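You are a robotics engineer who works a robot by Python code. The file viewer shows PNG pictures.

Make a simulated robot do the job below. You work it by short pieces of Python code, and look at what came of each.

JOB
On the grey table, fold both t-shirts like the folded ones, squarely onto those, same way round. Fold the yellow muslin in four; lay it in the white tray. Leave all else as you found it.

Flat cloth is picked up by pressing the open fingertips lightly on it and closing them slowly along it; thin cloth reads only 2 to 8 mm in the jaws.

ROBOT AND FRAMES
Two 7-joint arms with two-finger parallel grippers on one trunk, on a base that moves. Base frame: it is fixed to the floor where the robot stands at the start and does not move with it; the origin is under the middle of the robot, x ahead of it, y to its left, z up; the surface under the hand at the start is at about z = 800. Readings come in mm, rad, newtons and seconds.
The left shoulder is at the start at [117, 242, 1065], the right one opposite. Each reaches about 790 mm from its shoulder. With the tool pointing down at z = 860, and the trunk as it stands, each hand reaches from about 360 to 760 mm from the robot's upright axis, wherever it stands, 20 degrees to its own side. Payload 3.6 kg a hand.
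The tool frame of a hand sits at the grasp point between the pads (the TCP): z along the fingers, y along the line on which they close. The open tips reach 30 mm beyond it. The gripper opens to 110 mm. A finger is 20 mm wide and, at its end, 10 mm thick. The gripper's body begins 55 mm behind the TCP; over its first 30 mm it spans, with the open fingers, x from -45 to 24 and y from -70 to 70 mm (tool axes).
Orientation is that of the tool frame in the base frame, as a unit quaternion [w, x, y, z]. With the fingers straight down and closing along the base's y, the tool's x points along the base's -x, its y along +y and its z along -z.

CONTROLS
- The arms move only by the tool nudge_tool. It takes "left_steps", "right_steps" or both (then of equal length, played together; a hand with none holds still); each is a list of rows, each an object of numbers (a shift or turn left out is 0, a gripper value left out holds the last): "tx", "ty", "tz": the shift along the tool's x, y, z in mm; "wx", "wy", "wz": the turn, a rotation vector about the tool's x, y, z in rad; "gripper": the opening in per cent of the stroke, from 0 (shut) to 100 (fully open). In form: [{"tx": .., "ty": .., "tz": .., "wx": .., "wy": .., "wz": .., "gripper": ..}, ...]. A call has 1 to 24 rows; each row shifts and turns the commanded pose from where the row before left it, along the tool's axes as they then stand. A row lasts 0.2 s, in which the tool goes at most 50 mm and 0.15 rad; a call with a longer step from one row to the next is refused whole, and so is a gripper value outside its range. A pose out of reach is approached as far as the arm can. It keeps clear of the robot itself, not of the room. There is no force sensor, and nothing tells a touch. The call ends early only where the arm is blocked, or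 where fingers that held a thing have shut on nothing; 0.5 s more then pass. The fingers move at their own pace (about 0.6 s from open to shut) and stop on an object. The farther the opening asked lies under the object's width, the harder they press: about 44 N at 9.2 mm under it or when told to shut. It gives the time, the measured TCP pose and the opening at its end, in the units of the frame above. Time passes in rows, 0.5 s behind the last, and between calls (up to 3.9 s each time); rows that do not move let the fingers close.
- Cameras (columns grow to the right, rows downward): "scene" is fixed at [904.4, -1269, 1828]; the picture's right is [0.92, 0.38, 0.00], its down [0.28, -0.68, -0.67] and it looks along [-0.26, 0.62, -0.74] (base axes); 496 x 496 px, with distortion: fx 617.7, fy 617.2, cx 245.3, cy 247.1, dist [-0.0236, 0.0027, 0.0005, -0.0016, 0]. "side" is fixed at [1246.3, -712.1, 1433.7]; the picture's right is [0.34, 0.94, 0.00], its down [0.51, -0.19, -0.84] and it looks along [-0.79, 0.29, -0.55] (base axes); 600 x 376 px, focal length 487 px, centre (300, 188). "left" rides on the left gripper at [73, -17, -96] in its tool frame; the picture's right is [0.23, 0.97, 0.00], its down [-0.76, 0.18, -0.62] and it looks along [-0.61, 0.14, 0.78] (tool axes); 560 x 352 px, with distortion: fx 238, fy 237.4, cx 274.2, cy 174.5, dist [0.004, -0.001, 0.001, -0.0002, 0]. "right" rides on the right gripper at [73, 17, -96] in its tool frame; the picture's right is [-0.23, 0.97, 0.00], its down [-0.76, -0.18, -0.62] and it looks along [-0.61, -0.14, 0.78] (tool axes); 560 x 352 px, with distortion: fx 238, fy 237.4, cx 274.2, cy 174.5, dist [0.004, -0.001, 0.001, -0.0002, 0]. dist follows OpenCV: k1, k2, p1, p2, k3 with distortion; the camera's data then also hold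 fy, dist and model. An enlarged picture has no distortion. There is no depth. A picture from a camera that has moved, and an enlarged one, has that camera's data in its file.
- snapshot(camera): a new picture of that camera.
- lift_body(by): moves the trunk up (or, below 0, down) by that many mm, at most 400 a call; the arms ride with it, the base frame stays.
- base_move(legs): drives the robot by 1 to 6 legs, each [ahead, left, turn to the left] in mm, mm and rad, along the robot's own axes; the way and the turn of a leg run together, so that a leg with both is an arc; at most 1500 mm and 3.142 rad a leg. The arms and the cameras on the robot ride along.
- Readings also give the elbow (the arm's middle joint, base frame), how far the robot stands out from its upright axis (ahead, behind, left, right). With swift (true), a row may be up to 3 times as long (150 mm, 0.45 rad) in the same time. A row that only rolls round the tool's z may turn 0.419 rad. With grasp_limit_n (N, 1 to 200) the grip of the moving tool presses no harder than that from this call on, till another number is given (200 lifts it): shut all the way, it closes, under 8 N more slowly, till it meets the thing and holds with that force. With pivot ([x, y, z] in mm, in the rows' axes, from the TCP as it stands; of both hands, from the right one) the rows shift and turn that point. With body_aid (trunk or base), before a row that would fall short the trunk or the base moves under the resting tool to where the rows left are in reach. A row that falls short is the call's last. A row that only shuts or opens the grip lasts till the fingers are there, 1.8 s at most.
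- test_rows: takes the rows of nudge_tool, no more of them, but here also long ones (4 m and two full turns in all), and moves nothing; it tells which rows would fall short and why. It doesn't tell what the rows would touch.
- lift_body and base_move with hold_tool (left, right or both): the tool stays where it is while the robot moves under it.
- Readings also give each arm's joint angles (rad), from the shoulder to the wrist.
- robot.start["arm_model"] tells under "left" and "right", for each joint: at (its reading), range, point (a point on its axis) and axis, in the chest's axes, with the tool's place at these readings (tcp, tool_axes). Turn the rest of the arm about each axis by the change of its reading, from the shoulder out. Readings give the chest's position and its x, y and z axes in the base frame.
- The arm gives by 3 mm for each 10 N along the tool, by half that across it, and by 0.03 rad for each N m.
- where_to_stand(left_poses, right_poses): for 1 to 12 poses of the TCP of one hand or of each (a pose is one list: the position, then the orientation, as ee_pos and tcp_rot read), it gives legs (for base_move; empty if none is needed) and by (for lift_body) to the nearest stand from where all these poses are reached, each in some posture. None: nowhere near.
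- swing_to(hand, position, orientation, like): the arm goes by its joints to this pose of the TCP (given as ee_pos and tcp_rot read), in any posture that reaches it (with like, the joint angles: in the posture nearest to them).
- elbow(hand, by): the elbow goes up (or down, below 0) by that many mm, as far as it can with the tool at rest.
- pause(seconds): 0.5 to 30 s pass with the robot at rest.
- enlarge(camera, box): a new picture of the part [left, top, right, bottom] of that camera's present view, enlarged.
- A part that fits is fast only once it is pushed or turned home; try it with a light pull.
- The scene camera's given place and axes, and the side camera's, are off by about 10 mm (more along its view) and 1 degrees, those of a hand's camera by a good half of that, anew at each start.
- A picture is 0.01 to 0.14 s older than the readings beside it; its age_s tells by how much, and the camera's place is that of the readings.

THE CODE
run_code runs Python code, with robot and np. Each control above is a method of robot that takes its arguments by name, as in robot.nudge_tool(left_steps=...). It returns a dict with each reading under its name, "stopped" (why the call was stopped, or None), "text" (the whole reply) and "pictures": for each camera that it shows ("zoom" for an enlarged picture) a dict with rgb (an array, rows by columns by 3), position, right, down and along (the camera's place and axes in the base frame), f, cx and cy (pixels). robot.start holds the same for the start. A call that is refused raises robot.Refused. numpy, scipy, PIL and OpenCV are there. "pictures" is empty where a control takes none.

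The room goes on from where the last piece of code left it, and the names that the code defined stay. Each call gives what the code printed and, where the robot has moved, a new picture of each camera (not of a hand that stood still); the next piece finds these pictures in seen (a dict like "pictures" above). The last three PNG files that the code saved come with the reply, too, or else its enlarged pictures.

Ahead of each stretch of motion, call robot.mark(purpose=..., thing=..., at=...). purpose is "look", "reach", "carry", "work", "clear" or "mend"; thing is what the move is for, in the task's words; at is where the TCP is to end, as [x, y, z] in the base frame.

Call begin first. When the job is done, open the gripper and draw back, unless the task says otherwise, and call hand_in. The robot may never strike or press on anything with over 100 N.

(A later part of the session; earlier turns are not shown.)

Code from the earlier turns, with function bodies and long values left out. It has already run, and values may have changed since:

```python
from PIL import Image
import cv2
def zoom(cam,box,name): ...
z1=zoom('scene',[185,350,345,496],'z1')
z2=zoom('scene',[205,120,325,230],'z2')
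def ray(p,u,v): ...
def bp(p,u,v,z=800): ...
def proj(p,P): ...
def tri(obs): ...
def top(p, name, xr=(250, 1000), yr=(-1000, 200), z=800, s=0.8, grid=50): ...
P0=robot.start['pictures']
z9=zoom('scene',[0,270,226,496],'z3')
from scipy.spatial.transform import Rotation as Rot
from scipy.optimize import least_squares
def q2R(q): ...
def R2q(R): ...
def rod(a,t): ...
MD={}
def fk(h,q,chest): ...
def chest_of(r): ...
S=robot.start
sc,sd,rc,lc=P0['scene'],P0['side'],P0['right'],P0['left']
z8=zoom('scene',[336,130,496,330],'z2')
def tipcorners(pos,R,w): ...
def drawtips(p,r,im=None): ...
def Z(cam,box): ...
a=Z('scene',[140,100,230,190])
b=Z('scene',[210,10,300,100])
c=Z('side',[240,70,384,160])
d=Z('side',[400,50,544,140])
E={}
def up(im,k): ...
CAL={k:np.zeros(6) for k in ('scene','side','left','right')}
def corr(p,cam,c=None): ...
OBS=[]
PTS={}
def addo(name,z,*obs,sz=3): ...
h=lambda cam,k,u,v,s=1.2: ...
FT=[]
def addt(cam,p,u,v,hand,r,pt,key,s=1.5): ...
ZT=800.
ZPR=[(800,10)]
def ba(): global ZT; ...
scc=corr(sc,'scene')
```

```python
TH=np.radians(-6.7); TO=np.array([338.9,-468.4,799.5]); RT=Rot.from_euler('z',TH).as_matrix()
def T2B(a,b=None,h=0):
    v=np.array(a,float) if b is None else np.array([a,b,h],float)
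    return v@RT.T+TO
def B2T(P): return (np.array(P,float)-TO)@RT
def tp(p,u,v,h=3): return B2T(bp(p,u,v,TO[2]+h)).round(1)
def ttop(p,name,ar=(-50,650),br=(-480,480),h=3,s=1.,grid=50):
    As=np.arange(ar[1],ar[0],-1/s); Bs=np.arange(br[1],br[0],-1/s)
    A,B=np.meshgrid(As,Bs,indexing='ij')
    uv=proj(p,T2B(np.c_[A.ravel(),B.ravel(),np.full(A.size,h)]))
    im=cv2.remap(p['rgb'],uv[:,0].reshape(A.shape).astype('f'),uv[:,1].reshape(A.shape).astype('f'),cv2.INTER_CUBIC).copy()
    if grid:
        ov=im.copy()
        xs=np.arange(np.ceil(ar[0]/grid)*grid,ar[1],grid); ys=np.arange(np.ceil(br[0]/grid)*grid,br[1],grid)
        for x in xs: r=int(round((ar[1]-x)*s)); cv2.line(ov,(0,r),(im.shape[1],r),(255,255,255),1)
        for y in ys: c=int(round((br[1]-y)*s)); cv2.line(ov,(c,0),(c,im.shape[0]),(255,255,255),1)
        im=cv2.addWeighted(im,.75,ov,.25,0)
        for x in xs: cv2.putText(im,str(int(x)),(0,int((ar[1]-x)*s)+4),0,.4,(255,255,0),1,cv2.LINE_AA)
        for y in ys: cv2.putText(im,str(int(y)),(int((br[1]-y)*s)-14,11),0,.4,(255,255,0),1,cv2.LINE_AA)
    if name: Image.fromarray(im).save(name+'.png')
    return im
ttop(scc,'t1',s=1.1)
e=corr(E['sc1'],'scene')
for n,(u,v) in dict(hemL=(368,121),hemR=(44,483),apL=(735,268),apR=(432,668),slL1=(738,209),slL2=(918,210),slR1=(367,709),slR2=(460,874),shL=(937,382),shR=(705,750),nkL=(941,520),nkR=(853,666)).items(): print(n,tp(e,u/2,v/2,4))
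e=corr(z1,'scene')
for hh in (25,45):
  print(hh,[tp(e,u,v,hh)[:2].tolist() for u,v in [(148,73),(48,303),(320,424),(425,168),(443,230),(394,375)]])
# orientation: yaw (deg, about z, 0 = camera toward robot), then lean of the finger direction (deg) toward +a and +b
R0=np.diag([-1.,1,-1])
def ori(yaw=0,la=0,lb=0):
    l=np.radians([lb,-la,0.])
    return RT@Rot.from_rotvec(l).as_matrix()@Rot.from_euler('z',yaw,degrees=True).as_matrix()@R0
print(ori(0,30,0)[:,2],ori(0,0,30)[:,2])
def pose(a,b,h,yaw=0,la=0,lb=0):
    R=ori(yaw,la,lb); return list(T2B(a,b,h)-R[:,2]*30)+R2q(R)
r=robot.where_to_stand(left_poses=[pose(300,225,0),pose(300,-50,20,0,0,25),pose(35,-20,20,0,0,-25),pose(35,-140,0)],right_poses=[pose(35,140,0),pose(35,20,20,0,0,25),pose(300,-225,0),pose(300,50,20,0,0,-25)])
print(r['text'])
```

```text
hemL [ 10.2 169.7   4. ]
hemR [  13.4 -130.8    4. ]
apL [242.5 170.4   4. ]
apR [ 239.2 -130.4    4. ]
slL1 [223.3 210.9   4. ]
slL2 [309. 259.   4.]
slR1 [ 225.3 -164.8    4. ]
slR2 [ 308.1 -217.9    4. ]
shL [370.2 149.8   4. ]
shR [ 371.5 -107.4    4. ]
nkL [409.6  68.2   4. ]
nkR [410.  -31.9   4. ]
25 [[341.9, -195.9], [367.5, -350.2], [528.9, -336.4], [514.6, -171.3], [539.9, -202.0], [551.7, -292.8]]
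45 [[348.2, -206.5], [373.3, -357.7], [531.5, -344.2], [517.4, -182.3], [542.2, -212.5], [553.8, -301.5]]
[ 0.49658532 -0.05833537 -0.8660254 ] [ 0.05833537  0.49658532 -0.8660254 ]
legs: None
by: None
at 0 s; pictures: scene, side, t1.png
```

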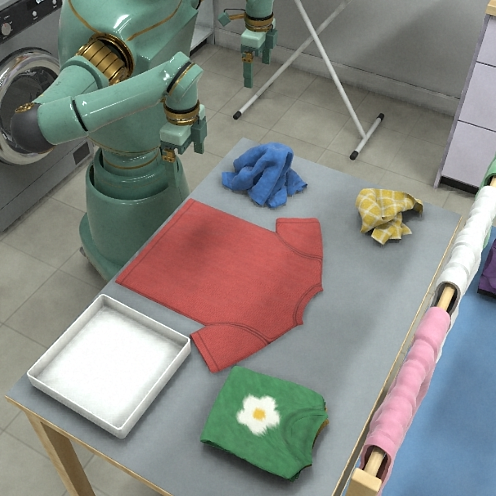

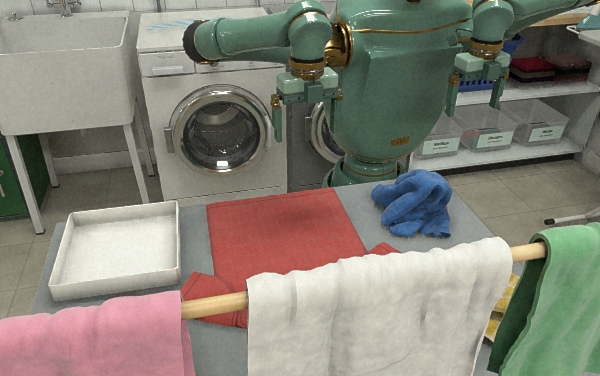

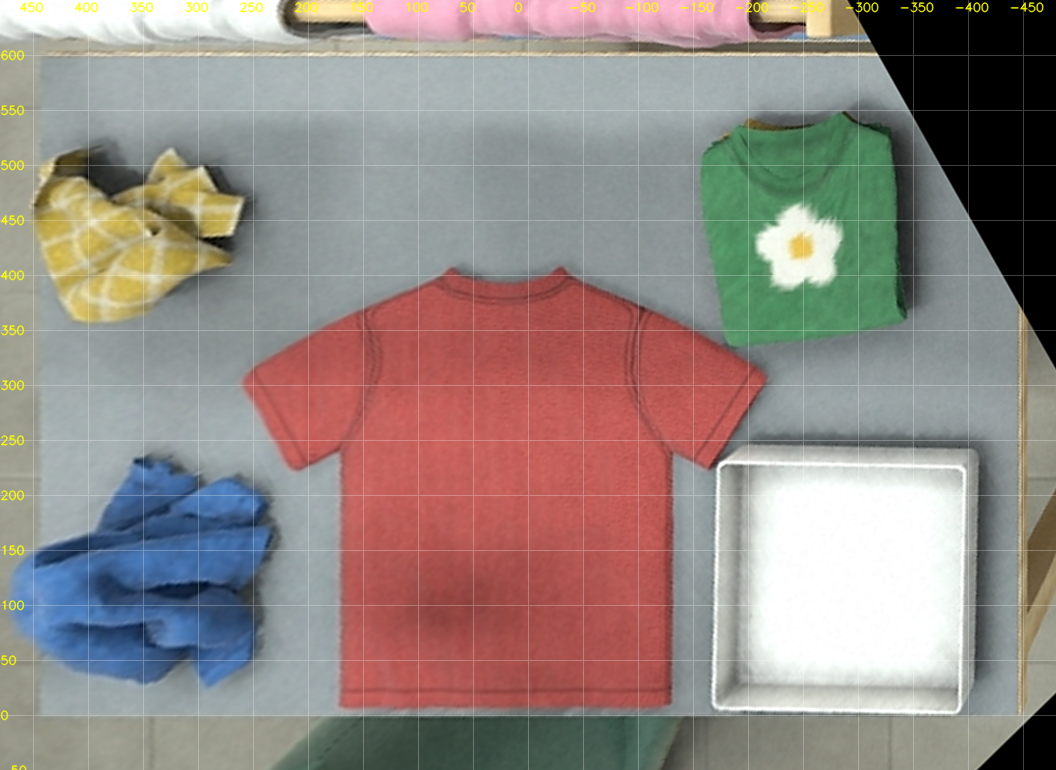

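```python
def ik(h,p,R,chest,q0,it=80,mg=0.03):
    m=MD[h]; q=np.array(q0,float); lo=m['rg'][:,0]+mg; hi=m['rg'][:,1]-mg
    for k in range(it):
        pp,RR,pts,axs=fk(h,q,chest)
        e=np.r_[p-pp,200*Rot.from_matrix(R@RR.T).as_rotvec()]
        if np.linalg.norm(e)<.3: break
        J=np.vstack([np.cross(axs,pp-pts).T,200*axs.T]); act=np.ones(7,bool)
        for _ in range(3):
            Ja=J*act; dq=Ja.T@np.linalg.solve(Ja@Ja.T+(8+.2*np.linalg.norm(e))**2*np.eye(6),e)
            bad=((q<=lo+1e-6)&(dq<0))|((q>=hi-1e-6)&(dq>0))
            if not (bad&act).any(): break
            act&=~bad
        q=np.clip(q+dq*min(1,.3/max(1e-9,np.abs(dq).max())),lo,hi)
    return q,np.linalg.norm(e)
CH0=chest_of(S)
def chest_at(D,b,hd=0,dz=0):
    Rz=RT@Rot.from_euler('z',hd,degrees=True).as_matrix(); o=T2B(-D,b,0); o[2]=0
    return (o+Rz@(CH0[0]+[0,0,dz]),Rz@CH0[1])
Q0={h:np.array(S[h+'_joint angles']) for h in ('left','right')}
for D in (300,350):
  ch=chest_at(D,20)
  for hand,ps in dict(left=[(300,245,0,0,0,0),(300,100,120,0,0,0),(300,-40,20,0,0,25),(35,-120,0,0,0,0),(35,-10,20,0,0,-25),(370,100,0,0,0,0)],right=[(35,160,0,0,0,0),(35,50,20,0,0,25),(300,-205,0,0,0,0),(300,80,20,0,0,-25),(370,-60,0,0,0,0)]).items():
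    q=Q0[hand]
    for P in ps:
        x=pose(*P); q,e=ik(hand,np.array(x[:3]),q2R(x[3:]),ch,q); el=fk(hand,q,ch)[2][3]
        print(D,hand,P,round(e,1),q.round(2),B2T(el).round(0))
for L,Rr in [([pose(300,245,0)],[pose(35,160,0)]),([pose(300,245,0),pose(300,-40,20)],[pose(35,160,0),pose(35,50,20)]),([pose(35,160,0)],[pose(300,245,0)]),([pose(35,100,0),pose(390,100,0)],[pose(35,-60,0),pose(390,-60,0)])]:
    r=robot.where_to_stand(left_poses=L,right_poses=Rr); print(r['text'])
for L in ([pose(300,245,0)],[pose(35,160,0)],[pose(300,-40,0)],[pose(530,-260,40)]):
    print(robot.where_to_stand(left_poses=L)['text'])
```

```text
300 left (300, 245, 0, 0, 0, 0) 0.1 [ 1.9   0.65 -1.79  1.47  2.13 -1.66  1.3 ] [ 82. 429. 272.]
300 left (300, 100, 120, 0, 0, 0) 0.1 [ 2.12  0.29 -1.76  1.29  2.44 -1.86  1.57] [115. 322. 342.]
300 left (300, -40, 20, 0, 0, 25) 29.4 [ 1.81 -0.37 -1.72  0.61  2.17 -2.17  1.74] [ 97. 122. 251.]
300 left (35, -120, 0, 0, 0, 0) 0.2 [ 1.77 -0.24 -1.66  1.69  2.06 -1.83  2.52] [112. 158. 240.]
300 left (35, -10, 20, 0, 0, -25) 0.1 [ 1.55  0.42 -1.49  2.35  1.67 -1.57  2.38] [102. 362. 181.]
300 left (370, 100, 0, 0, 0, 0) 0.0 [ 1.72  0.08 -1.46  0.77  2.01 -1.89  1.29] [128. 259. 229.]
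300 right (35, 160, 0, 0, 0, 0) 0.1 [ 2.23 -0.35 -1.97  1.69  2.25 -1.21  2.21] [ 85. -89. 360.]
300 right (35, 50, 20, 0, 0, 25) 0.1 [ 2.22  0.28 -2.07  2.35  1.49 -0.77  2.37] [ 108. -283.  363.]
300 right (300, -205, 0, 0, 0, 0) 0.1 [ 2.22  0.51 -2.34  1.47  2.35 -1.25  1.07] [  88. -355.  349.]
300 right (300, 80, 20, 0, 0, -25) 29.3 [ 1.81 -0.37 -1.72  0.61  2.17 -2.17  1.74] [ 97. -82. 251.]
300 right (370, -60, 0, 0, 0, 0) 0.0 [ 1.75  0.09 -1.52  0.77  2.06 -1.85  1.27] [ 129. -220.  235.]
350 left (300, 245, 0, 0, 0, 0) 0.0 [ 1.86  0.51 -1.75  1.15  2.17 -1.7   1.15] [ 53. 390. 263.]
350 left (300, 100, 120, 0, 0, 0) 0.2 [ 2.06  0.15 -1.73  0.94  2.45 -1.94  1.4 ] [ 74. 280. 327.]
350 left (300, -40, 20, 0, 0, 25) 51.4 [ 1.77 -0.37 -1.57  0.52  1.92 -2.08  1.56] [ 46. 121. 244.]
350 left (35, -120, 0, 0, 0, 0) 0.1 [ 1.65 -0.21 -1.55  1.56  2.04 -2.    2.42] [ 61. 168. 208.]
350 left (35, -10, 20, 0, 0, -25) 0.0 [ 1.39  0.41 -1.29  2.2   1.76 -1.73  2.21] [ 37. 362. 141.]
350 left (370, 100, 0, 0, 0, 0) 19.9 [ 1.63 -0.12 -0.77  0.4   1.34 -1.96  1.04] [ 72. 203. 220.]
350 right (35, 160, 0, 0, 0, 0) 0.0 [ 2.16 -0.31 -1.98  1.56  2.28 -1.29  2.07] [  46. -102.  344.]
350 right (35, 50, 20, 0, 0, 25) 0.0 [ 2.14  0.35 -2.02  2.2   1.69 -0.83  2.07] [  60. -305.  340.]
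350 right (300, -205, 0, 0, 0, 0) 0.0 [ 2.06  0.44 -2.16  1.15  2.38 -1.44  0.99] [  57. -333.  310.]
350 right (300, 80, 20, 0, 0, -25) 51.4 [ 1.77 -0.37 -1.57  0.52  1.92 -2.08  1.56] [ 47. -81. 244.]
350 right (370, -60, 0, 0, 0, 0) 20.0 [ 1.66 -0.12 -0.91  0.36  1.46 -1.92  1.03] [  72. -161.  227.]
legs: [[75.0, -150.0, 0.0], [0.0, 0.0, -0.262]]
by: -100.0
legs: [[75.0, -300.0, 0.0], [0.0, 0.0, -0.524]]
by: 100.0
legs: [[75.0, -150.0, 0.0]]
by: 0.0
legs: None
by: None
legs: [[150.0, -225.0, 0.0]]
by: 0.0
legs: [[75.0, -150.0, 0.0]]
by: 0.0
legs: [[150.0, -375.0, 0.0], [0.0, 0.0, -0.262]]
by: 0.0
legs: [[225.0, -525.0, 0.0], [0.0, 0.0, -1.047]]
by: 100.0
at 0 s; pictures: scene, side
```

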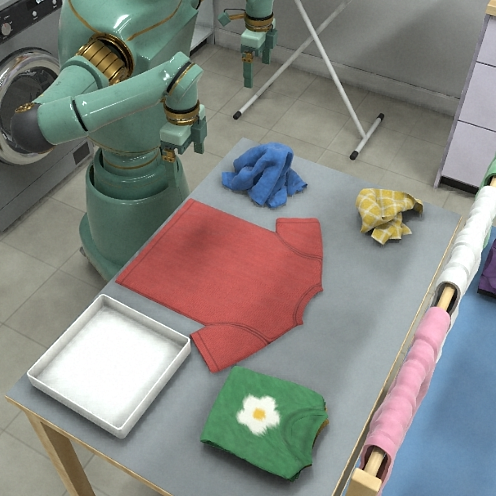

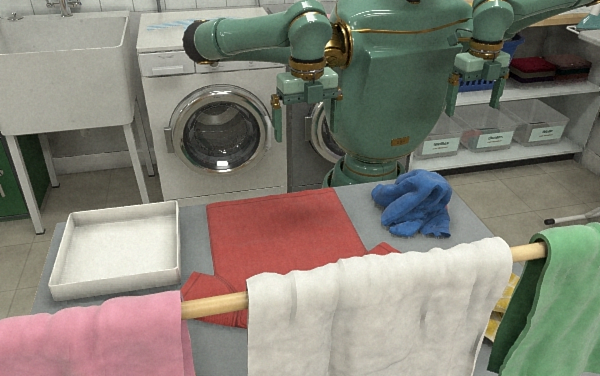

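```python
from scipy.interpolate import PchipInterpolator, CubicSpline
from scipy.spatial.transform import RotationSpline, Slerp
HS=('left','right')
ST={'r':S}; CMD={}
def sync(r,hands=HS):
    ST['r']=r
    for h in hands: CMD[h]=[np.array(r[h+'_ee_pos'],float),q2R(r[h+'_tcp_rot']),CMD[h][2] if h in CMD else 110.]
sync(S)
def W(a,b,hh,yaw=0,la=0,lb=0,g=None):
    R=ori(yaw,la,lb); return [T2B(a,b,hh)-R[:,2]*30,R,g]
def mkrows(start,seq):
    p,R,g=start; out=[]
    for P,Rn,gn in seq:
        d=R.T@(P-p); w=Rot.from_matrix(R.T@Rn).as_rotvec()
        row=dict(tx=d[0],ty=d[1],tz=d[2],wx=w[0],wy=w[1],wz=w[2]); row={k:round(float(v),5) for k,v in row.items()}
        if gn is not None: row['gripper']=round(float(np.clip(gn/1.1,0,100)),2)
        out.append(row); p,R=P,Rn
    return out
def basepose(r=None):
    x,y,t=(r or ST['r'])['robot x, y, heading']; return np.array([x,y,0.]),Rot.from_euler('z',t).as_matrix()
def standpose(D,b,hd=0):
    o=T2B(-D,b,0); o[2]=0; return o,RT@Rot.from_euler('z',hd,degrees=True).as_matrix()
def test(L=None,Rr=None,stand=None,dz=0,short=False):
    kw={}
    for h,seq in (('left',L),('right',Rr)):
        if seq is None: continue
        if stand is not None:
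            o,Rb=standpose(*stand); oc,Rc=basepose(); M=Rc@Rb.T
            seq=[[M@(P-o)+oc-[0,0,dz],M@R,g] for P,R,g in seq]
        kw[h+'_steps']=mkrows(CMD[h],seq)
    try: r=robot.test_rows(**kw)
    except robot.Refused as e: print('refused',e); return
    print(r['text']); return r
Rr=[W(300,-200,60),W(300,-200,0),W(300,-60,110),W(300,57,20),W(300,57,100)]
L=[W(45,-118,60),W(45,-118,0),W(45,-70,45,0,0,-20),W(45,-22,18,0,0,-48),W(45,30,80,0,0,-48)]
for D in (260,290,320,350):
    print('D',D); r=test(L,Rr,(D,20))
print(r.keys())
```

```text
D 260
left hand would fall short: row 3, 4, 5 (row 3: the arm would meet the robot's body; short by 46.0 mm and 0.227 rad; the last pose is in reach with the trunk moved by 100.0 mm; with body_aid the robot looks for a place from which the rows are in reach)
D 290
left hand would fall short: row 4, 5 (row 4: the arm would meet the robot's body; short by 63.0 mm and 0.436 rad; the last pose is in reach with the trunk moved by 50.0 mm; with body_aid the robot looks for a place from which the rows are in reach)
D 320
every row is in reach
D 350
every row is in reach
dict_keys(['stopped', 'text', 'every row is in reach', 'pictures'])
at 0 s; pictures: scene, side
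```

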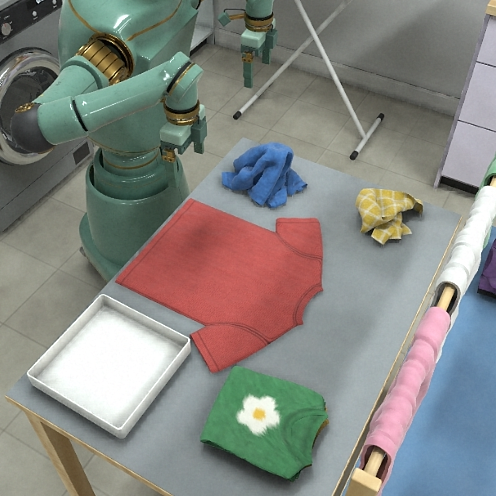

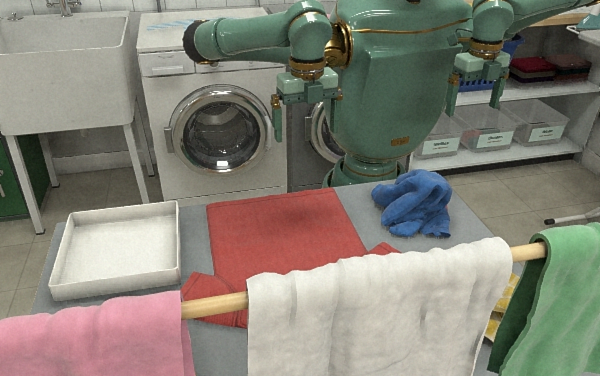

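```python
Rr1=[W(300,-200,60),W(300,-200,0),W(300,-60,110),W(300,57,20),W(300,30,100)]
L1=[W(45,-118,60),W(45,-118,0),W(45,-70,45,0,0,-20),W(45,-22,18,0,0,-48),W(45,30,80,0,0,-48)]
L2=[W(150,250,140),W(300,240,60),W(300,240,0),W(300,100,110),W(300,-17,20),W(300,10,100)]
Rr2=[W(200,-50,140),W(45,158,60),W(45,158,0),W(45,110,45,0,0,20),W(45,62,18,0,0,48),W(45,10,80,0,0,48)]
for D in (320,335,350):
    print('D',D); r=test(L1+L2,Rr1+Rr2,(D,20))
print('half fold')
L3=[W(60,120,100,-90),W(30,88,60,-90),W(30,88,0,-90),W(200,88,150,-90),W(385,88,30,-90)]
Rr3=[W(60,-80,100,90),W(30,-48,60,90),W(30,-48,0,90),W(200,-48,150,90),W(385,-48,30,90)]
for D in (260,290,320,335):
    print('D',D); r=test(L3,Rr3,(D,20))
```

```text
D 320
every row is in reach
D 335
every row is in reach
D 350
every row is in reach
half fold
D 260
left hand would fall short: row 2, 3 (row 2: the arm would meet the robot's body; short by 14.0 mm and 0.0 rad; another posture of the arm reaches the last pose; with body_aid the robot looks for a place from which the rows are in reach)
right hand would fall short: row 2, 3 (row 2: the arm would meet the robot's body; short by 17.0 mm and 0.0 rad; another posture of the arm reaches the last pose; with body_aid the robot looks for a place from which the rows are in reach)
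D 290
every row is in reach
D 320
left hand would fall short: row 5 (row 5: the arm is stretched; short by 6.0 mm and 0.0 rad; the last pose is in reach with the trunk moved by -150.0 mm; with body_aid the robot looks for a place from which the rows are in reach)
right hand would fall short: row 5 (row 5: the arm is stretched; short by 8.0 mm and 0.0 rad; the last pose is in reach with the trunk moved by -50.0 mm; with body_aid the robot looks for a place from which the rows are in reach)
D 335
left hand would fall short: row 5 (row 5: the arm is stretched; short by 23.0 mm and 0.0 rad; the last pose is in reach with the trunk moved by -50.0 mm; with body_aid the robot looks for a place from which the rows are in reach)
right hand would fall short: row 5 (row 5: the arm is stretched; short by 25.0 mm and 0.0 rad; the last pose is in reach with the trunk moved by -50.0 mm; with body_aid the robot looks for a place from which the rows are in reach)
at 0 s; pictures: scene, side
```

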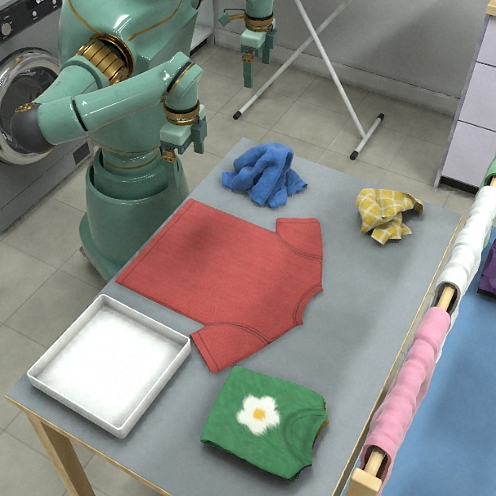

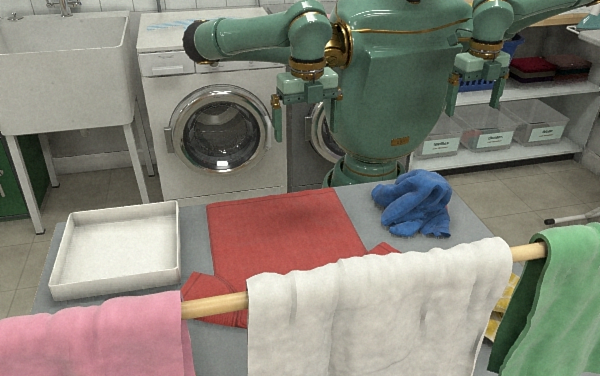

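```python
print([bp(scc,u,v,0).round(0) for u,v in [(0,228),(85,160)]])
def leg_to(D,b,hd=0):
    o,Rb=standpose(D,b,hd); oc,Rc=basepose()
    d=Rc.T@(o-oc); t=Rot.from_matrix(Rc.T@Rb).as_rotvec()[2]
    if abs(t)<1e-6: v=d[:2]
    else:
        M=np.array([[np.sin(t),-(1-np.cos(t))],[1-np.cos(t),np.sin(t)]])/t; v=np.linalg.solve(M,d[:2])
    return [float(v[0]),float(v[1]),float(t)]
def state(r):
    o,Rb=basepose(r); s='t=%.1f base D=%.0f b=%.0f hd=%.1f chest z=%.0f'%(r['clock'],-B2T(o)[0],B2T(o)[1],np.degrees(r['robot x, y, heading'][2]-TH),r['chest position'][2])
    if r['stopped']: s+=' STOPPED: '+str(r['stopped'])
    for h in HS:
        p=np.array(r[h+'_ee_pos']); R=q2R(r[h+'_tcp_rot'])
        s+='\n %s tip %s err %s rot %.3f grip %.1f elbow %s q %s'%(h,B2T(p+R[:,2]*30).round(1),((p-CMD[h][0])@RT).round(1),np.linalg.norm(Rot.from_matrix(R@CMD[h][1].T).as_rotvec()),r[h+'_gripper_width'],B2T(r[h+'_elbow']).round(0),np.round(r[h+'_joint angles'],2))
    print(s)
def carry_cmd(r0,r1):
    o0,R0_=basepose(r0); o1,R1_=basepose(r1); M=R1_@R0_.T
    for h in HS: CMD[h][0]=M@(CMD[h][0]-o0)+o1; CMD[h][1]=M@CMD[h][1]
leg=leg_to(318,20); print(leg)
robot.mark(purpose='reach',thing='red t-shirt',at=[float(x) for x in T2B(100,-368,215)])
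r=robot.base_move(legs=[leg]); sync(r); state(r); print(r['text'])
```

```text
[array([-697.,  -13.,    0.]), array([-613.,  497.,    0.])]
[53.73824948157332, -412.718104214941, -0.11593705988362006]
t=2.9 base D=310 b=15 hd=0.5 chest z=1070
 left tip [100.   32.1 171.1] err [0. 0. 0.] rot 0.000 grip 110.0 elbow [ 67. 315. 426.] q [ 2.41  0.28 -1.73  1.92  2.61 -1.7   2.07]
 right tip [ 105.8 -373.3  184.7] err [0. 0. 0.] rot 0.000 grip 110.0 elbow [-126. -530.  327.] q [ 2.77  1.36 -2.11  2.06  2.73 -2.28  1.52]
clock: 2.9
left_ee_pos: [442.1, -448.4, 1000.6]
left_tcp_rot: [-0.003, 0.053, 0.999, 0.004]
left_gripper_width: 110.0
left_joint angles: [2.409, 0.284, -1.733, 1.92, 2.606, -1.695, 2.066]
left_elbow: [442.1, -163.2, 1225.0]
right_ee_pos: [400.4, -851.4, 1014.2]
right_tcp_rot: [0.001, 0.054, 0.999, -0.002]
right_gripper_width: 110.0
right_joint angles: [2.772, 1.365, -2.112, 2.063, 2.728, -2.285, 1.517]
right_elbow: [152.0, -979.9, 1126.1]
trunk travel left (down, up): [-183.0, 580.0]
robot x, y, heading: [32.3, -417.6, -0.109]
stands out: [470.0, 290.0, 360.0, 610.0]
chest position: [129.0, -431.2, 1069.5]
chest axes: [[0.9564, -0.1064, -0.2721], [0.1104, 0.9939, -0.0004], [0.2705, -0.0296, 0.9623]]
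at 3 s; pictures: scene, right, left, side
```

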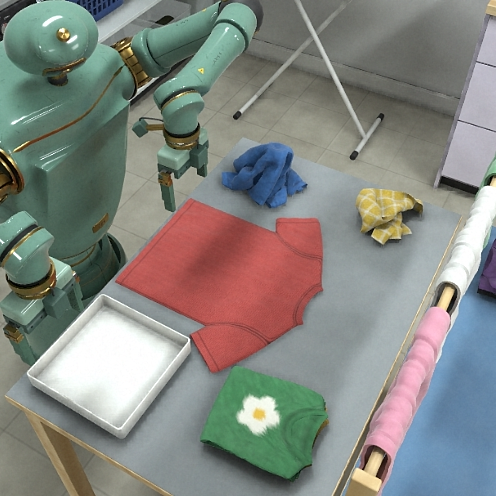

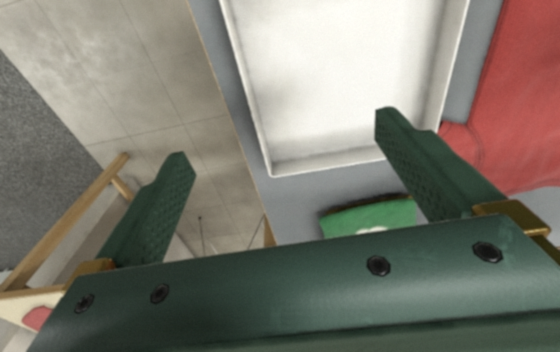

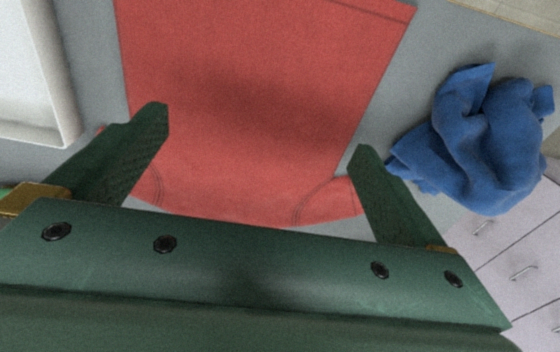

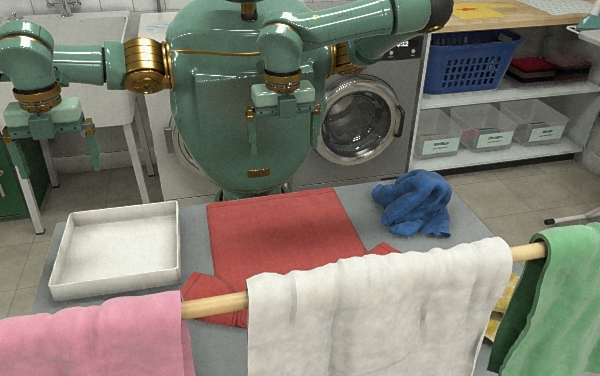

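```python
def around(cam,P,half,aspect=None):
    p=corr(P0[cam],cam) if cam in('scene','side') else corr(robot.snapshot(camera=cam)['pictures'][cam],cam)
    u,v=proj(p,P)[0]; Hh,Ww=p['rgb'].shape[:2]; hw=half*Ww/Hh
    u=np.clip(u,hw,Ww-hw); v=np.clip(v,half,Hh-half)
    return Z(cam,[float(u-hw),float(v-half),float(u+hw),float(v+half)])
def marks(p,pts,im=None,col=(0,255,255)):
    im=p['rgb'].copy() if im is None else im
    for u,v in proj(p,pts):
        if abs(u)<3000 and abs(v)<3000: cv2.drawMarker(im,(int(round(u)),int(round(v))),col,cv2.MARKER_CROSS,9,1)
    return im
def save(name,*ims):
    Hh=max(i.shape[0] for i in ims)
    Image.fromarray(np.hstack([np.pad(i,((0,Hh-i.shape[0]),(0,0),(0,0))) for i in ims])).save(name+'.png')
r1=ST['r']
a1=around('scene',r1['left_ee_pos'],42); c1=around('side',r1['left_ee_pos'],40); d1=around('side',r1['right_ee_pos'],40)
save('z1',drawtips(corr(a1,'scene'),r1),drawtips(corr(c1,'side'),r1),drawtips(corr(d1,'side'),r1))
l2=Z('left',[240,0,560,200]); r2=Z('right',[300,100,500,226]); r3=Z('right',[305,170,435,252])
allp=np.array([v['x'] for v in PTS.values()])
save('z2',marks(corr(l2,'left'),allp),marks(corr(r2,'right'),allp))
save('z3',up(r3['rgb'],1.5))
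```

```text
at 3 s; pictures: z1.png, z2.png, z3.png
```

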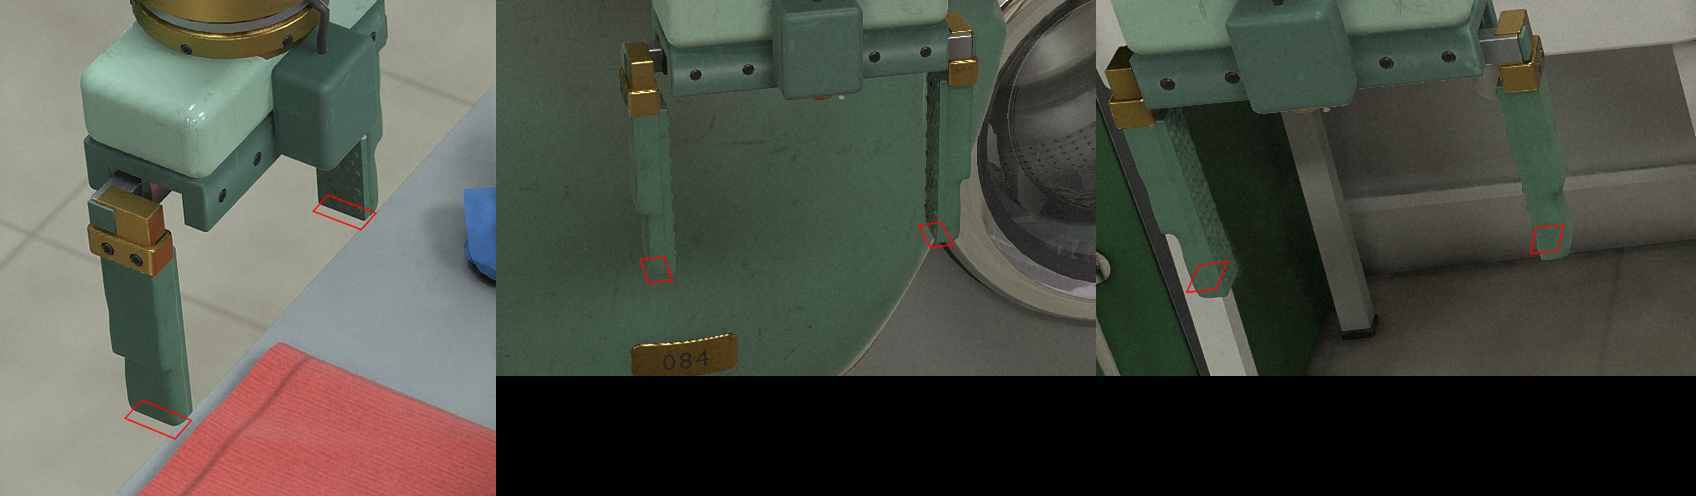

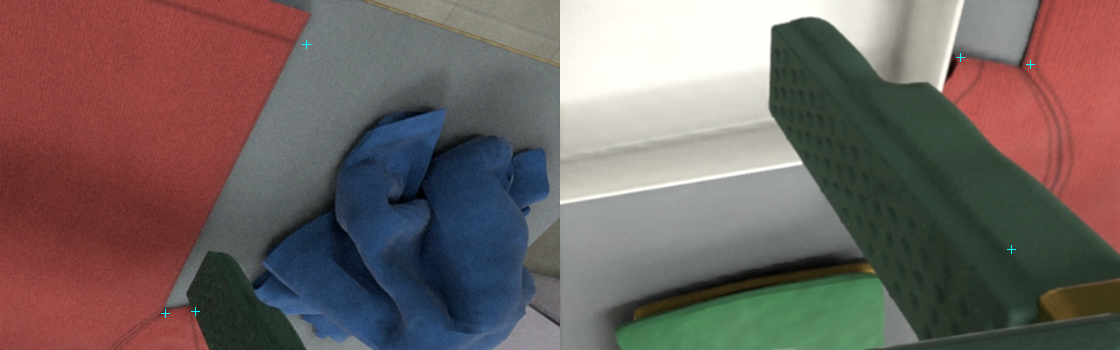

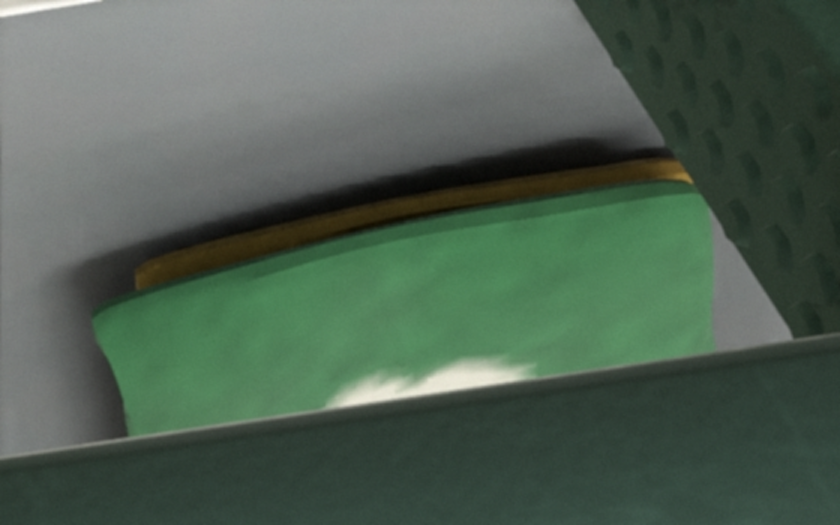

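```python
addo('hsL',5,('left',l2,297,41,1.5)); addo('apL',5,('left',l2,165,309,1.5)); addo('apR',5,('right',r2,462,66,2)); addo('slR1',5,('right',r2,395,61,3))
addt('scene',a1,153,419,'left',r1,[0,-65,30],'l0',3); addt('scene',a1,340,213,'left',r1,[0,55,30],'l0',2)
addt('side',c1,167,279,'left',r1,[-10,-60,30],'l0',3); addt('side',c1,451,243,'left',r1,[-10,60,30],'l0',3)
addt('side',d1,120,297,'right',r1,[-10,-60,30],'r0',3); addt('side',d1,457,259,'right',r1,[-10,60,30],'r0',3)
ba()
for n in PTS: print(n,B2T(PTS[n]['x']).round(1))
X,e=tri([(corr(z1,'scene'),48,303),(corr(r3,'right'),94/1.5,318/1.5)]); print(B2T(X),e)
e=corr(E['sc1'],'scene')
for n,(u,v) in dict(hemL=(368,121),hemR=(44,483),slL2=(918,210),slR2=(460,874),nkL=(941,520),nkR=(853,666)).items(): print(n,tp(e,u/2,v/2,4))
```

```text
table z 796.3 +- 1.2 rms 0.59 max 2.0
scene [ 5.7 -0.7 -4.9] [ 0.09  0.18 -0.45]
side [ 6.7 -5.9 -4.4] [-0.29 -0.06 -0.1 ]
left [4.6 1.4 5.3] [-0.22  0.31  0.16]
right [-3.3 -2.3  6.4] [0.19 0.14 0.13]
{'l0': array([0.9, 0.9, 0.7]), 'r0': array([ 0.4, -1.4, -3.9])}
hsR [  27.7 -129.6    3.1]
hsL [ 26.4 168.8   2.5]
apL [241.7 172.4  -0.3]
apR [ 240.2 -131.9    0.8]
slL1 [231.1 195.4   2.4]
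slL2 [318.2 249.1   1.7]
slR1 [ 227.2 -168.3    4.1]
shR [ 373.4 -108.1    1.2]
tcNL [ -1.7 448.8  -3.3]
[ 369.7816664  -352.96313822   22.95750986] [array([ 0.2, -0.2]), array([-0.4, -0.1])]
hemL [ 11.9 166.7   4. ]
hemR [  15.1 -134.4    4. ]
slL2 [311.4 256.8   4. ]
slR2 [ 310.7 -221.2    4. ]
nkL [412.4  65.9   4. ]
nkR [412.8 -34.4   4. ]
at 3 s; pictures: none, as the robot has not moved
```

```python
YAW={'left':0.,'right':0.}
def params(h):
    p,R,g=CMD[h]; t=B2T(p+R[:,2]*30); Rt=RT.T@R; z=Rt[:,2]
    ang=np.degrees(np.arccos(np.clip(-z[2],-1,1))); n=np.hypot(z[0],z[1])
    la,lb=(ang*z[0]/n,ang*z[1]/n) if n>1e-9 else (0,0)
    M=Rot.from_rotvec(np.radians([lb,-la,0.])).as_matrix().T@Rt@R0.T
    yaw=np.degrees(np.arctan2(M[1,0],M[0,0])); yaw+=360*np.round((YAW[h]-yaw)/360)
    return np.array([*t,yaw,la,lb,g])
def fill(h,wps,st=None):
    cur=params(h) if st is None else np.array(st,float); out=[cur]
    for w in wps:
        n=cur.copy()
        for i,v in enumerate(w):
            if v is not None: n[i]=v
        out.append(n); cur=n
    return np.array(out)
def plan(L=None,R=None,v=200,n=None,wr=330,ease=(1,1)):
    K={h:fill(h,w) for h,w in (('left',L),('right',R)) if w is not None}
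    seg=np.max([np.maximum.reduce([np.linalg.norm(np.diff(k[:,:3],axis=0),axis=1),np.radians(np.linalg.norm(np.diff(k[:,3:6],axis=0),axis=1))*wr,np.abs(np.diff(k[:,6]))*.8,np.full(len(k)-1,4.)]) for k in K.values()],axis=0)
    s=np.r_[0,np.cumsum(seg)]
    N=n or max(2,int(np.ceil(s[-1]/(v*.2)+.9*sum(ease))))
    while True:
        w=np.ones(N)
        if ease[0] and N>2: w[0]*=.4; w[1]*=.8
        if ease[1] and N>2: w[-1]*=.35; w[-2]*=.75
        t=np.minimum(np.cumsum(w)/w.sum()*s[-1],s[-1])
        out={h:PchipInterpolator(s,k)(t) for h,k in K.items()}
        seqs={h:[W(*x) for x in o] for h,o in out.items()}
        rows={h:mkrows(CMD[h],seqs[h]) for h in K}
        ok=all(np.hypot(np.hypot(r['tx'],r['ty']),r['tz'])<=49.5 and (np.linalg.norm([r['wx'],r['wy'],r['wz']])<=.1485) for h in K for r in rows[h])
        if ok: return out,seqs,rows
        N+=1
LOG=[]
def play(out,seqs,rows,quiet=False,**kw):
    N=len(next(iter(rows.values()))); nc=int(np.ceil(N/24)); cuts=np.round(np.linspace(0,N,nc+1)).astype(int)
    for i0,i1 in zip(cuts[:-1],cuts[1:]):
        r=robot.nudge_tool(**{h+'_steps':rows[h][i0:i1] for h in rows},**kw); ST['r']=r; LOG.append(r)
        for h in rows:
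            P,Rn,g=seqs[h][i1-1]; CMD[h]=[P,Rn,g]; YAW[h]=out[h][i1-1][3]
        if r['stopped']:
            print(r['text']); state(r); raise RuntimeError('stopped')
    if not quiet: print(N,'rows'); state(r)
    return r
def check(seqs,verbose=True):
    N=len(next(iter(seqs.values()))); idx=np.unique(np.round(np.linspace(0,N-1,min(N,24))).astype(int))
    r=robot.test_rows(**{h+'_steps':mkrows(CMD[h],[s[i] for i in idx]) for h,s in seqs.items()})
    ok='every row is in reach' in r['text'] and 'fall short' not in r['text']
    if not ok or verbose: print('test:',N,'rows;',r['text'])
    return ok
def go(L=None,R=None,v=200,n=None,mark=None,dry=False,ease=(1,1),quiet=False,force=False,wr=330,**kw):
    out,seqs,rows=plan(L,R,v,n,wr,ease)
    ok=check(seqs,dry)
    if dry: return ok
    if not ok and not force: raise RuntimeError('not in reach')
    if mark:
        hh=mark[2] if len(mark)>2 else list(seqs)[-1]
        robot.mark(purpose=mark[0],thing=mark[1],at=[round(float(x),1) for x in seqs[hh][-1][0]])
    return play(out,seqs,rows,quiet,**kw)
print(params('left'),params('right'))
r=go(L=[(60,-85,100,0,0,0,50),(45,-119,30,0,0,0,32)],R=[(255,-240,110,0,0,0,55),(304,-200,30,0,0,0,40)],mark=('reach','red t-shirt'))
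```

```text
[ 99.96691419  32.13174452 171.10149875   0.6262621   -0.3722036
   0.43528607 110.        ] [ 1.05832285e+02 -3.73325044e+02  1.84700300e+02  5.11883882e-01
  1.28719721e-01 -2.21420393e-01  1.10000000e+02]
10 rows
t=5.9 base D=310 b=15 hd=0.5 chest z=1071
 left tip [  44.8 -119.3   29.5] err [-0.1 -0.3 -0.5] rot 0.005 grip 33.6 elbow [ 87. 150. 350.] q [ 2.16 -0.26 -1.86  1.68  2.26 -1.4   2.23]
 right tip [ 303.8 -200.6   30.5] err [-0.1 -0.6  0.5] rot 0.003 grip 41.6 elbow [  81. -378.  304.] q [ 2.02  0.59 -1.9   1.39  2.25 -1.63  1.26]
at 6 s; pictures: scene, right, left, side
```

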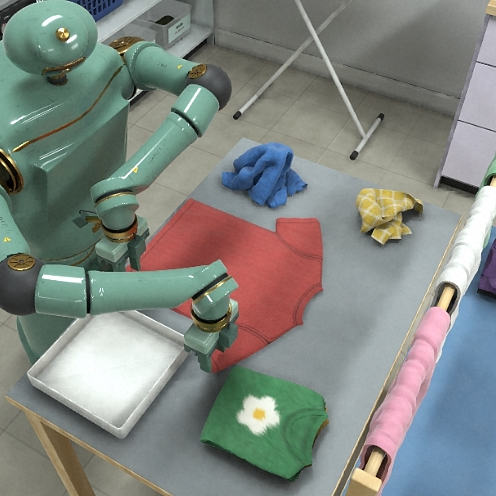

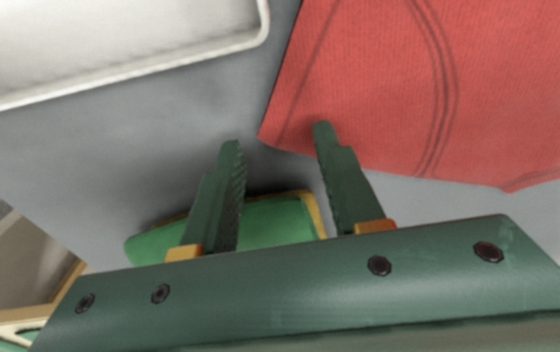

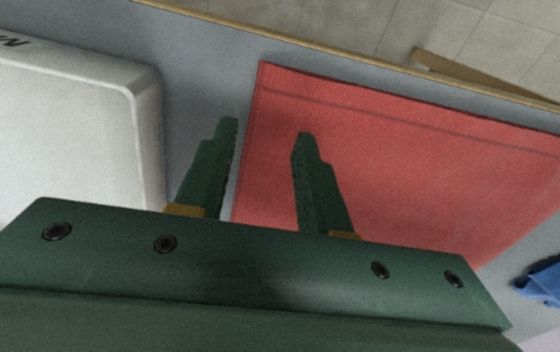

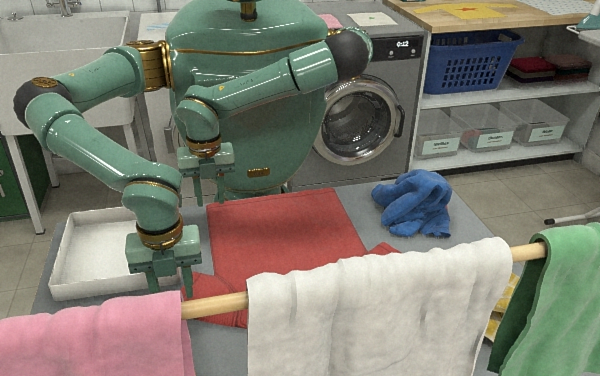

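```python
def C(cam): return corr(seen[cam],cam)
def foot(p,hand,hh=0,im=None,dab=(0,0),g=None):
    im=p['rgb'].copy() if im is None else im
    r=ST['r']; R=q2R(r[hand+'_tcp_rot']); pos=np.array(r[hand+'_ee_pos'],float); g=g or r[hand+'_gripper_width']
    tip=B2T(pos+30*R[:,2]); pos=pos+RT@np.array([dab[0],dab[1],hh-tip[2]])
    for quad in tipcorners(pos,R,g): cv2.polylines(im,[np.int32(proj(p,quad)*16)],True,(0,255,255),1,cv2.LINE_AA,4)
    return im
pl,pr=C('left'),C('right')
for hh in (0,3): print(hh,tp(pl,261,60,hh),tp(pl,231,220,hh),tp(pr,257,136,hh),tp(pr,301,0,hh),tp(pr,503,191,hh),tp(pr,425,175,hh))
zl=corr(Z('left',[170,45,380,177]),'left'); zr=corr(Z('right',[180,75,390,207]),'right')
save('z1',drawtips(zl,ST['r'],foot(zl,'left')),drawtips(zr,ST['r'],foot(zr,'right')))
```

```text
0 [  11.3 -129.9    0. ] [ 157.7 -129.9    0. ] [ 311.7 -216.8    0. ] [ 241.7 -173.8    0. ] [411.1 -27.8   0. ] [377.2 -95.    0. ]
3 [  10.7 -129.9    3. ] [ 154.1 -130.     3. ] [ 310.2 -216.2    3. ] [ 241.5 -174.     3. ] [407.5 -31.    3. ] [374.4 -96.9   3. ]
at 6 s; pictures: z1.png
```

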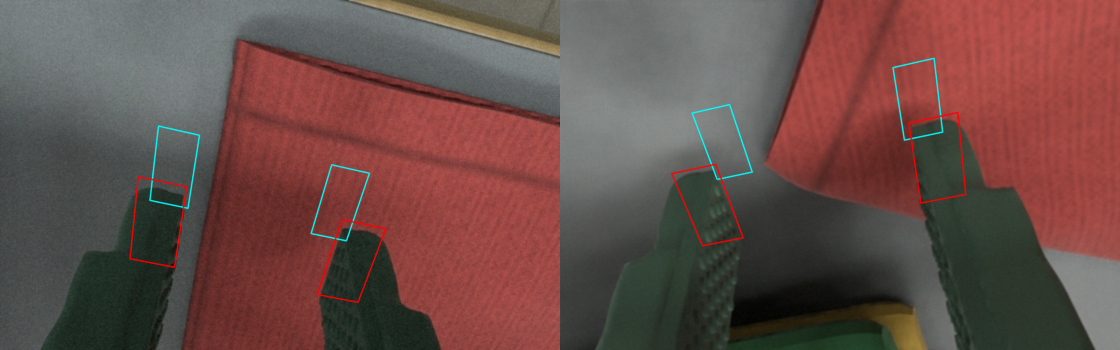

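```python
r=go(L=[(45,-116,10),(45,-116,-2)],R=[(308,-195,10),(308,-195,-2)],v=60,mark=('reach','red t-shirt'))
```

```text
5 rows
t=7.4 base D=310 b=15 hd=0.3 chest z=1071
 left tip [  44.3 -116.4   -0.5] err [-0.6 -0.4  1.5] rot 0.003 grip 33.6 elbow [ 91. 146. 332.] q [ 2.1  -0.27 -1.91  1.68  2.18 -1.35  2.23]
 right tip [ 307.9 -194.2    5.5] err [-0.1  0.4  7.5] rot 0.013 grip 38.8 elbow [  85. -371.  288.] q [ 1.96  0.56 -1.9   1.36  2.2  -1.58  1.23]
at 7 s; pictures: scene, right, left, side
```

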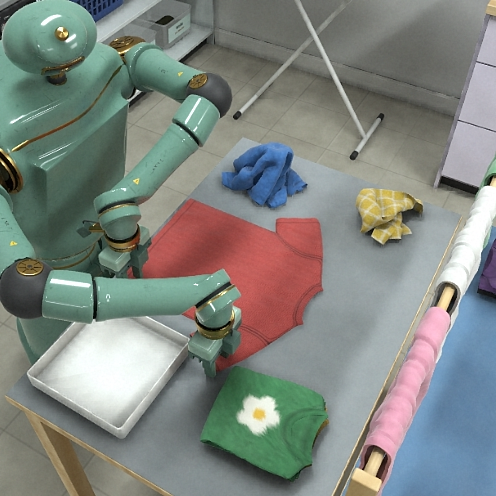

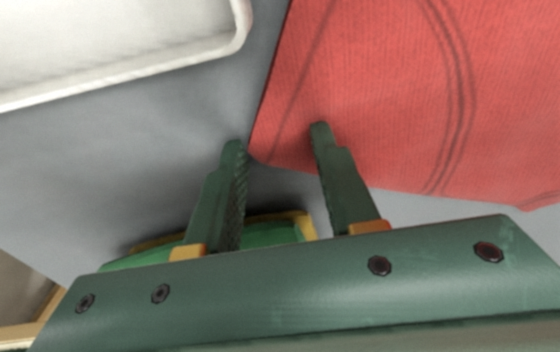

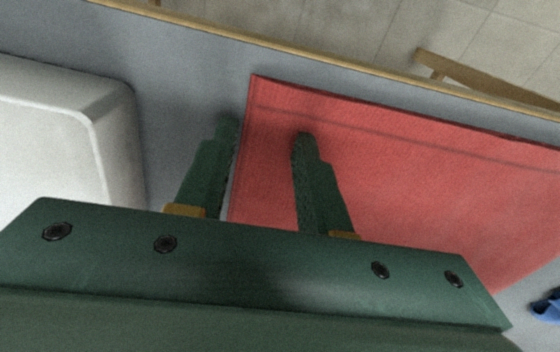

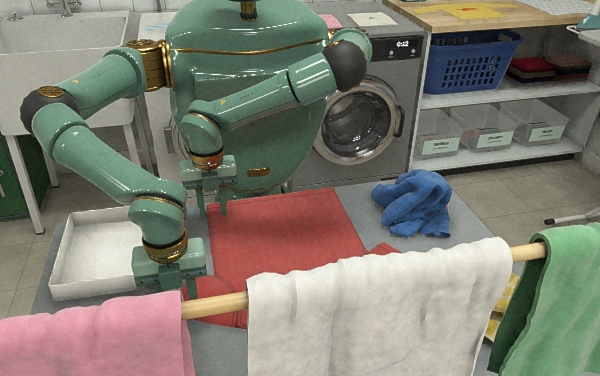

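```python
def raw(L=None,R=None,mark=None,**kw):
    out={h:fill(h,w)[1:] for h,w in (('left',L),('right',R)) if w is not None}
    seqs={h:[W(*x) for x in o] for h,o in out.items()}; rows={h:mkrows(CMD[h],seqs[h]) for h in out}
    if mark:
        hh=mark[2] if len(mark)>2 else list(seqs)[-1]
        robot.mark(purpose=mark[0],thing=mark[1],at=[round(float(x),1) for x in seqs[hh][-1][0]])
    return play(out,seqs,rows,**kw)
def closing(h,da=0,db=0,hh=None,n=6):
    p=params(h); o=[]
    for i in range(1,n+1):
        f=i/n; o.append((p[0]+da*f,p[1]+db*f,hh if hh is not None else p[2],None,None,None,p[6]*(1-f) if i<n else 0))
    return o+[o[-1]]
r=raw(L=closing('left',0,9,-2.5),R=closing('right',0,10,3.2),mark=('reach','red t-shirt'))
zl=Z('left',[170,45,380,177]); zr=Z('right',[180,75,390,207]); save('z1',zl['rgb'],zr['rgb'])
```

```text
7 rows
t=8.9 base D=310 b=15 hd=0.3 chest z=1071
 left tip [  45.1 -109.    -0.6] err [ 0.  -1.9  1.9] rot 0.006 grip 2.0 elbow [ 93. 153. 335.] q [ 2.11 -0.24 -1.92  1.72  2.16 -1.34  2.24]
 right tip [ 308.1 -186.5    6. ] err [-0.  -1.6  2.8] rot 0.010 grip 2.8 elbow [  88. -366.  289.] q [ 1.96  0.55 -1.9   1.36  2.2  -1.58  1.26]
at 9 s; pictures: scene, right, left, side, z1.png
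```

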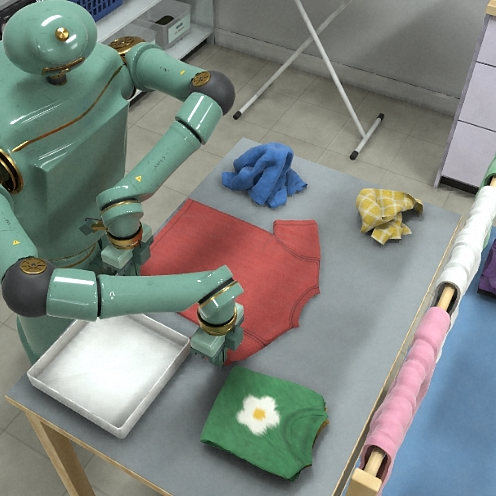

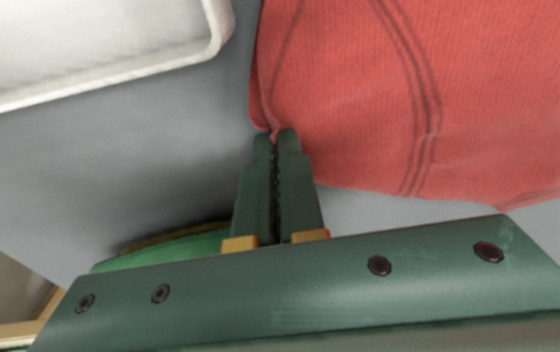

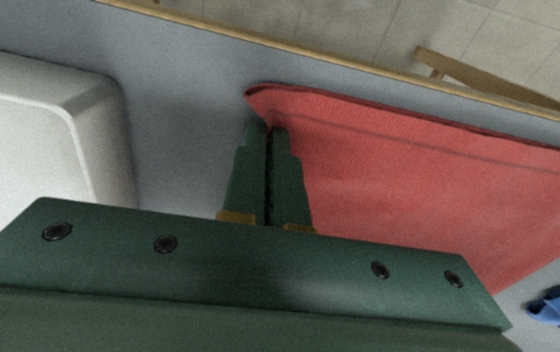

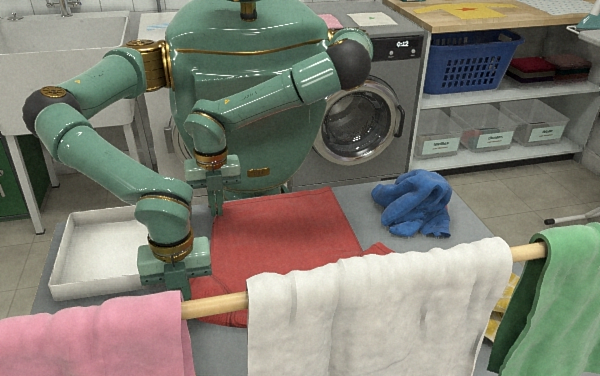

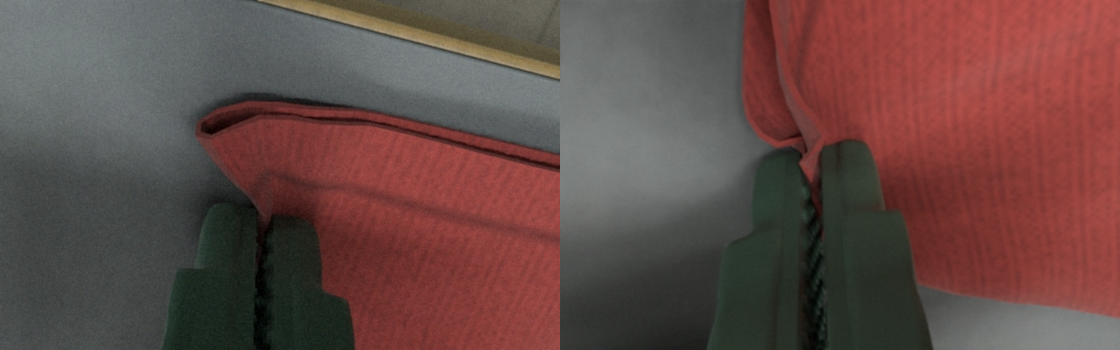

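```python
def view(name,ar=(-30,470),br=(-260,300),h=2,s=1.7,cam='scene'):
    p=corr(P0[cam],cam); uv=proj(p,T2B(np.array([[a,b,hh] for a in ar for b in br for hh in (h,)])))
    Hh,Ww=p['rgb'].shape[:2]
    box=[float(max(0,uv[:,0].min())),float(max(0,uv[:,1].min())),float(min(Ww,uv[:,0].max())),float(min(Hh,uv[:,1].max()))]
    z=corr(Z(cam,box),cam); im=ttop(z,name,ar,br,h,s); return z
z=view('t1')
```

```text
at 9 s; pictures: t1.png
```

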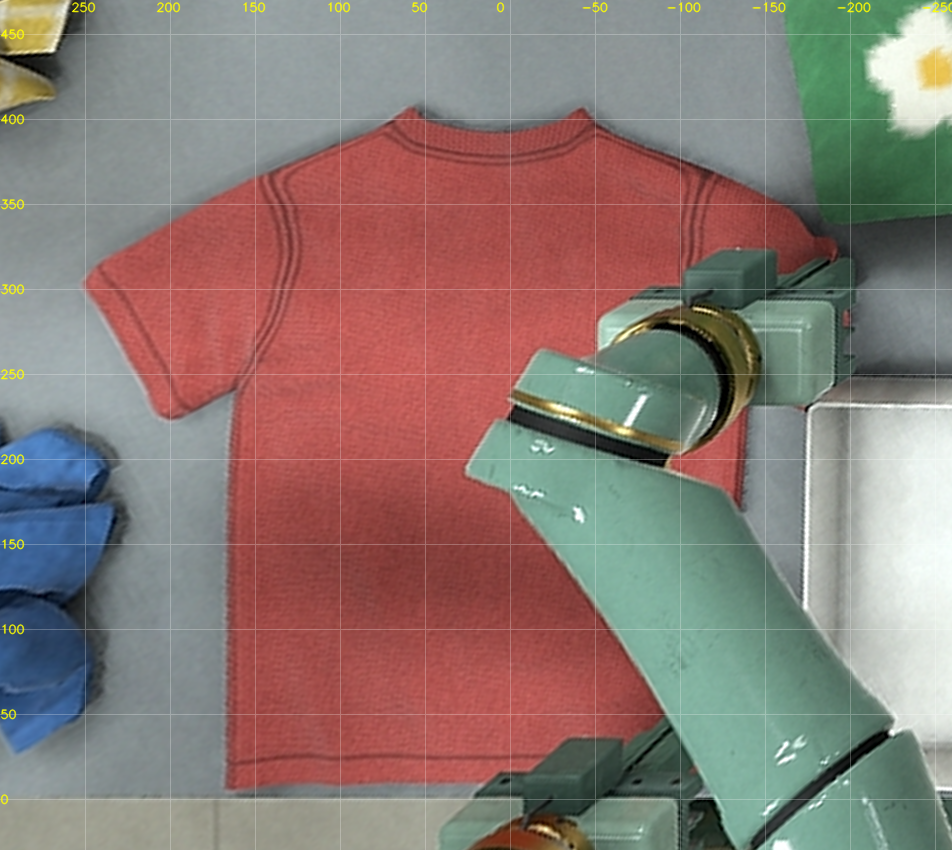

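```python
r=go(L=[(45,-97,22,0,0,-8),(45,-65,38,0,0,-25),(45,-34,30,0,0,-40),(45,-16,17,0,0,-48)],
     R=[(308,-160,58,0,0,0),(307,-72,100,0,0,-5),(305,12,68,0,0,-10),(304,48,22,0,0,-12)],v=130,mark=('work','red t-shirt'))
```

```text
14 rows
t=12.3 base D=310 b=15 hd=0.5 chest z=1069
 left tip [ 44.8 -16.7  17.3] err [-0.2 -0.6  0.2] rot 0.002 grip 2.0 elbow [ 59. 430. 221.] q [ 1.7   0.68 -1.84  2.37  1.21 -0.68  2.01]
 right tip [303.7  47.9  23.2] err [-0.3 -0.1  1.2] rot 0.003 grip 2.8 elbow [  96. -107.  269.] q [ 1.89 -0.31 -1.86  0.58  2.35 -1.95  1.51]
at 12 s; pictures: scene, right, left, side
```

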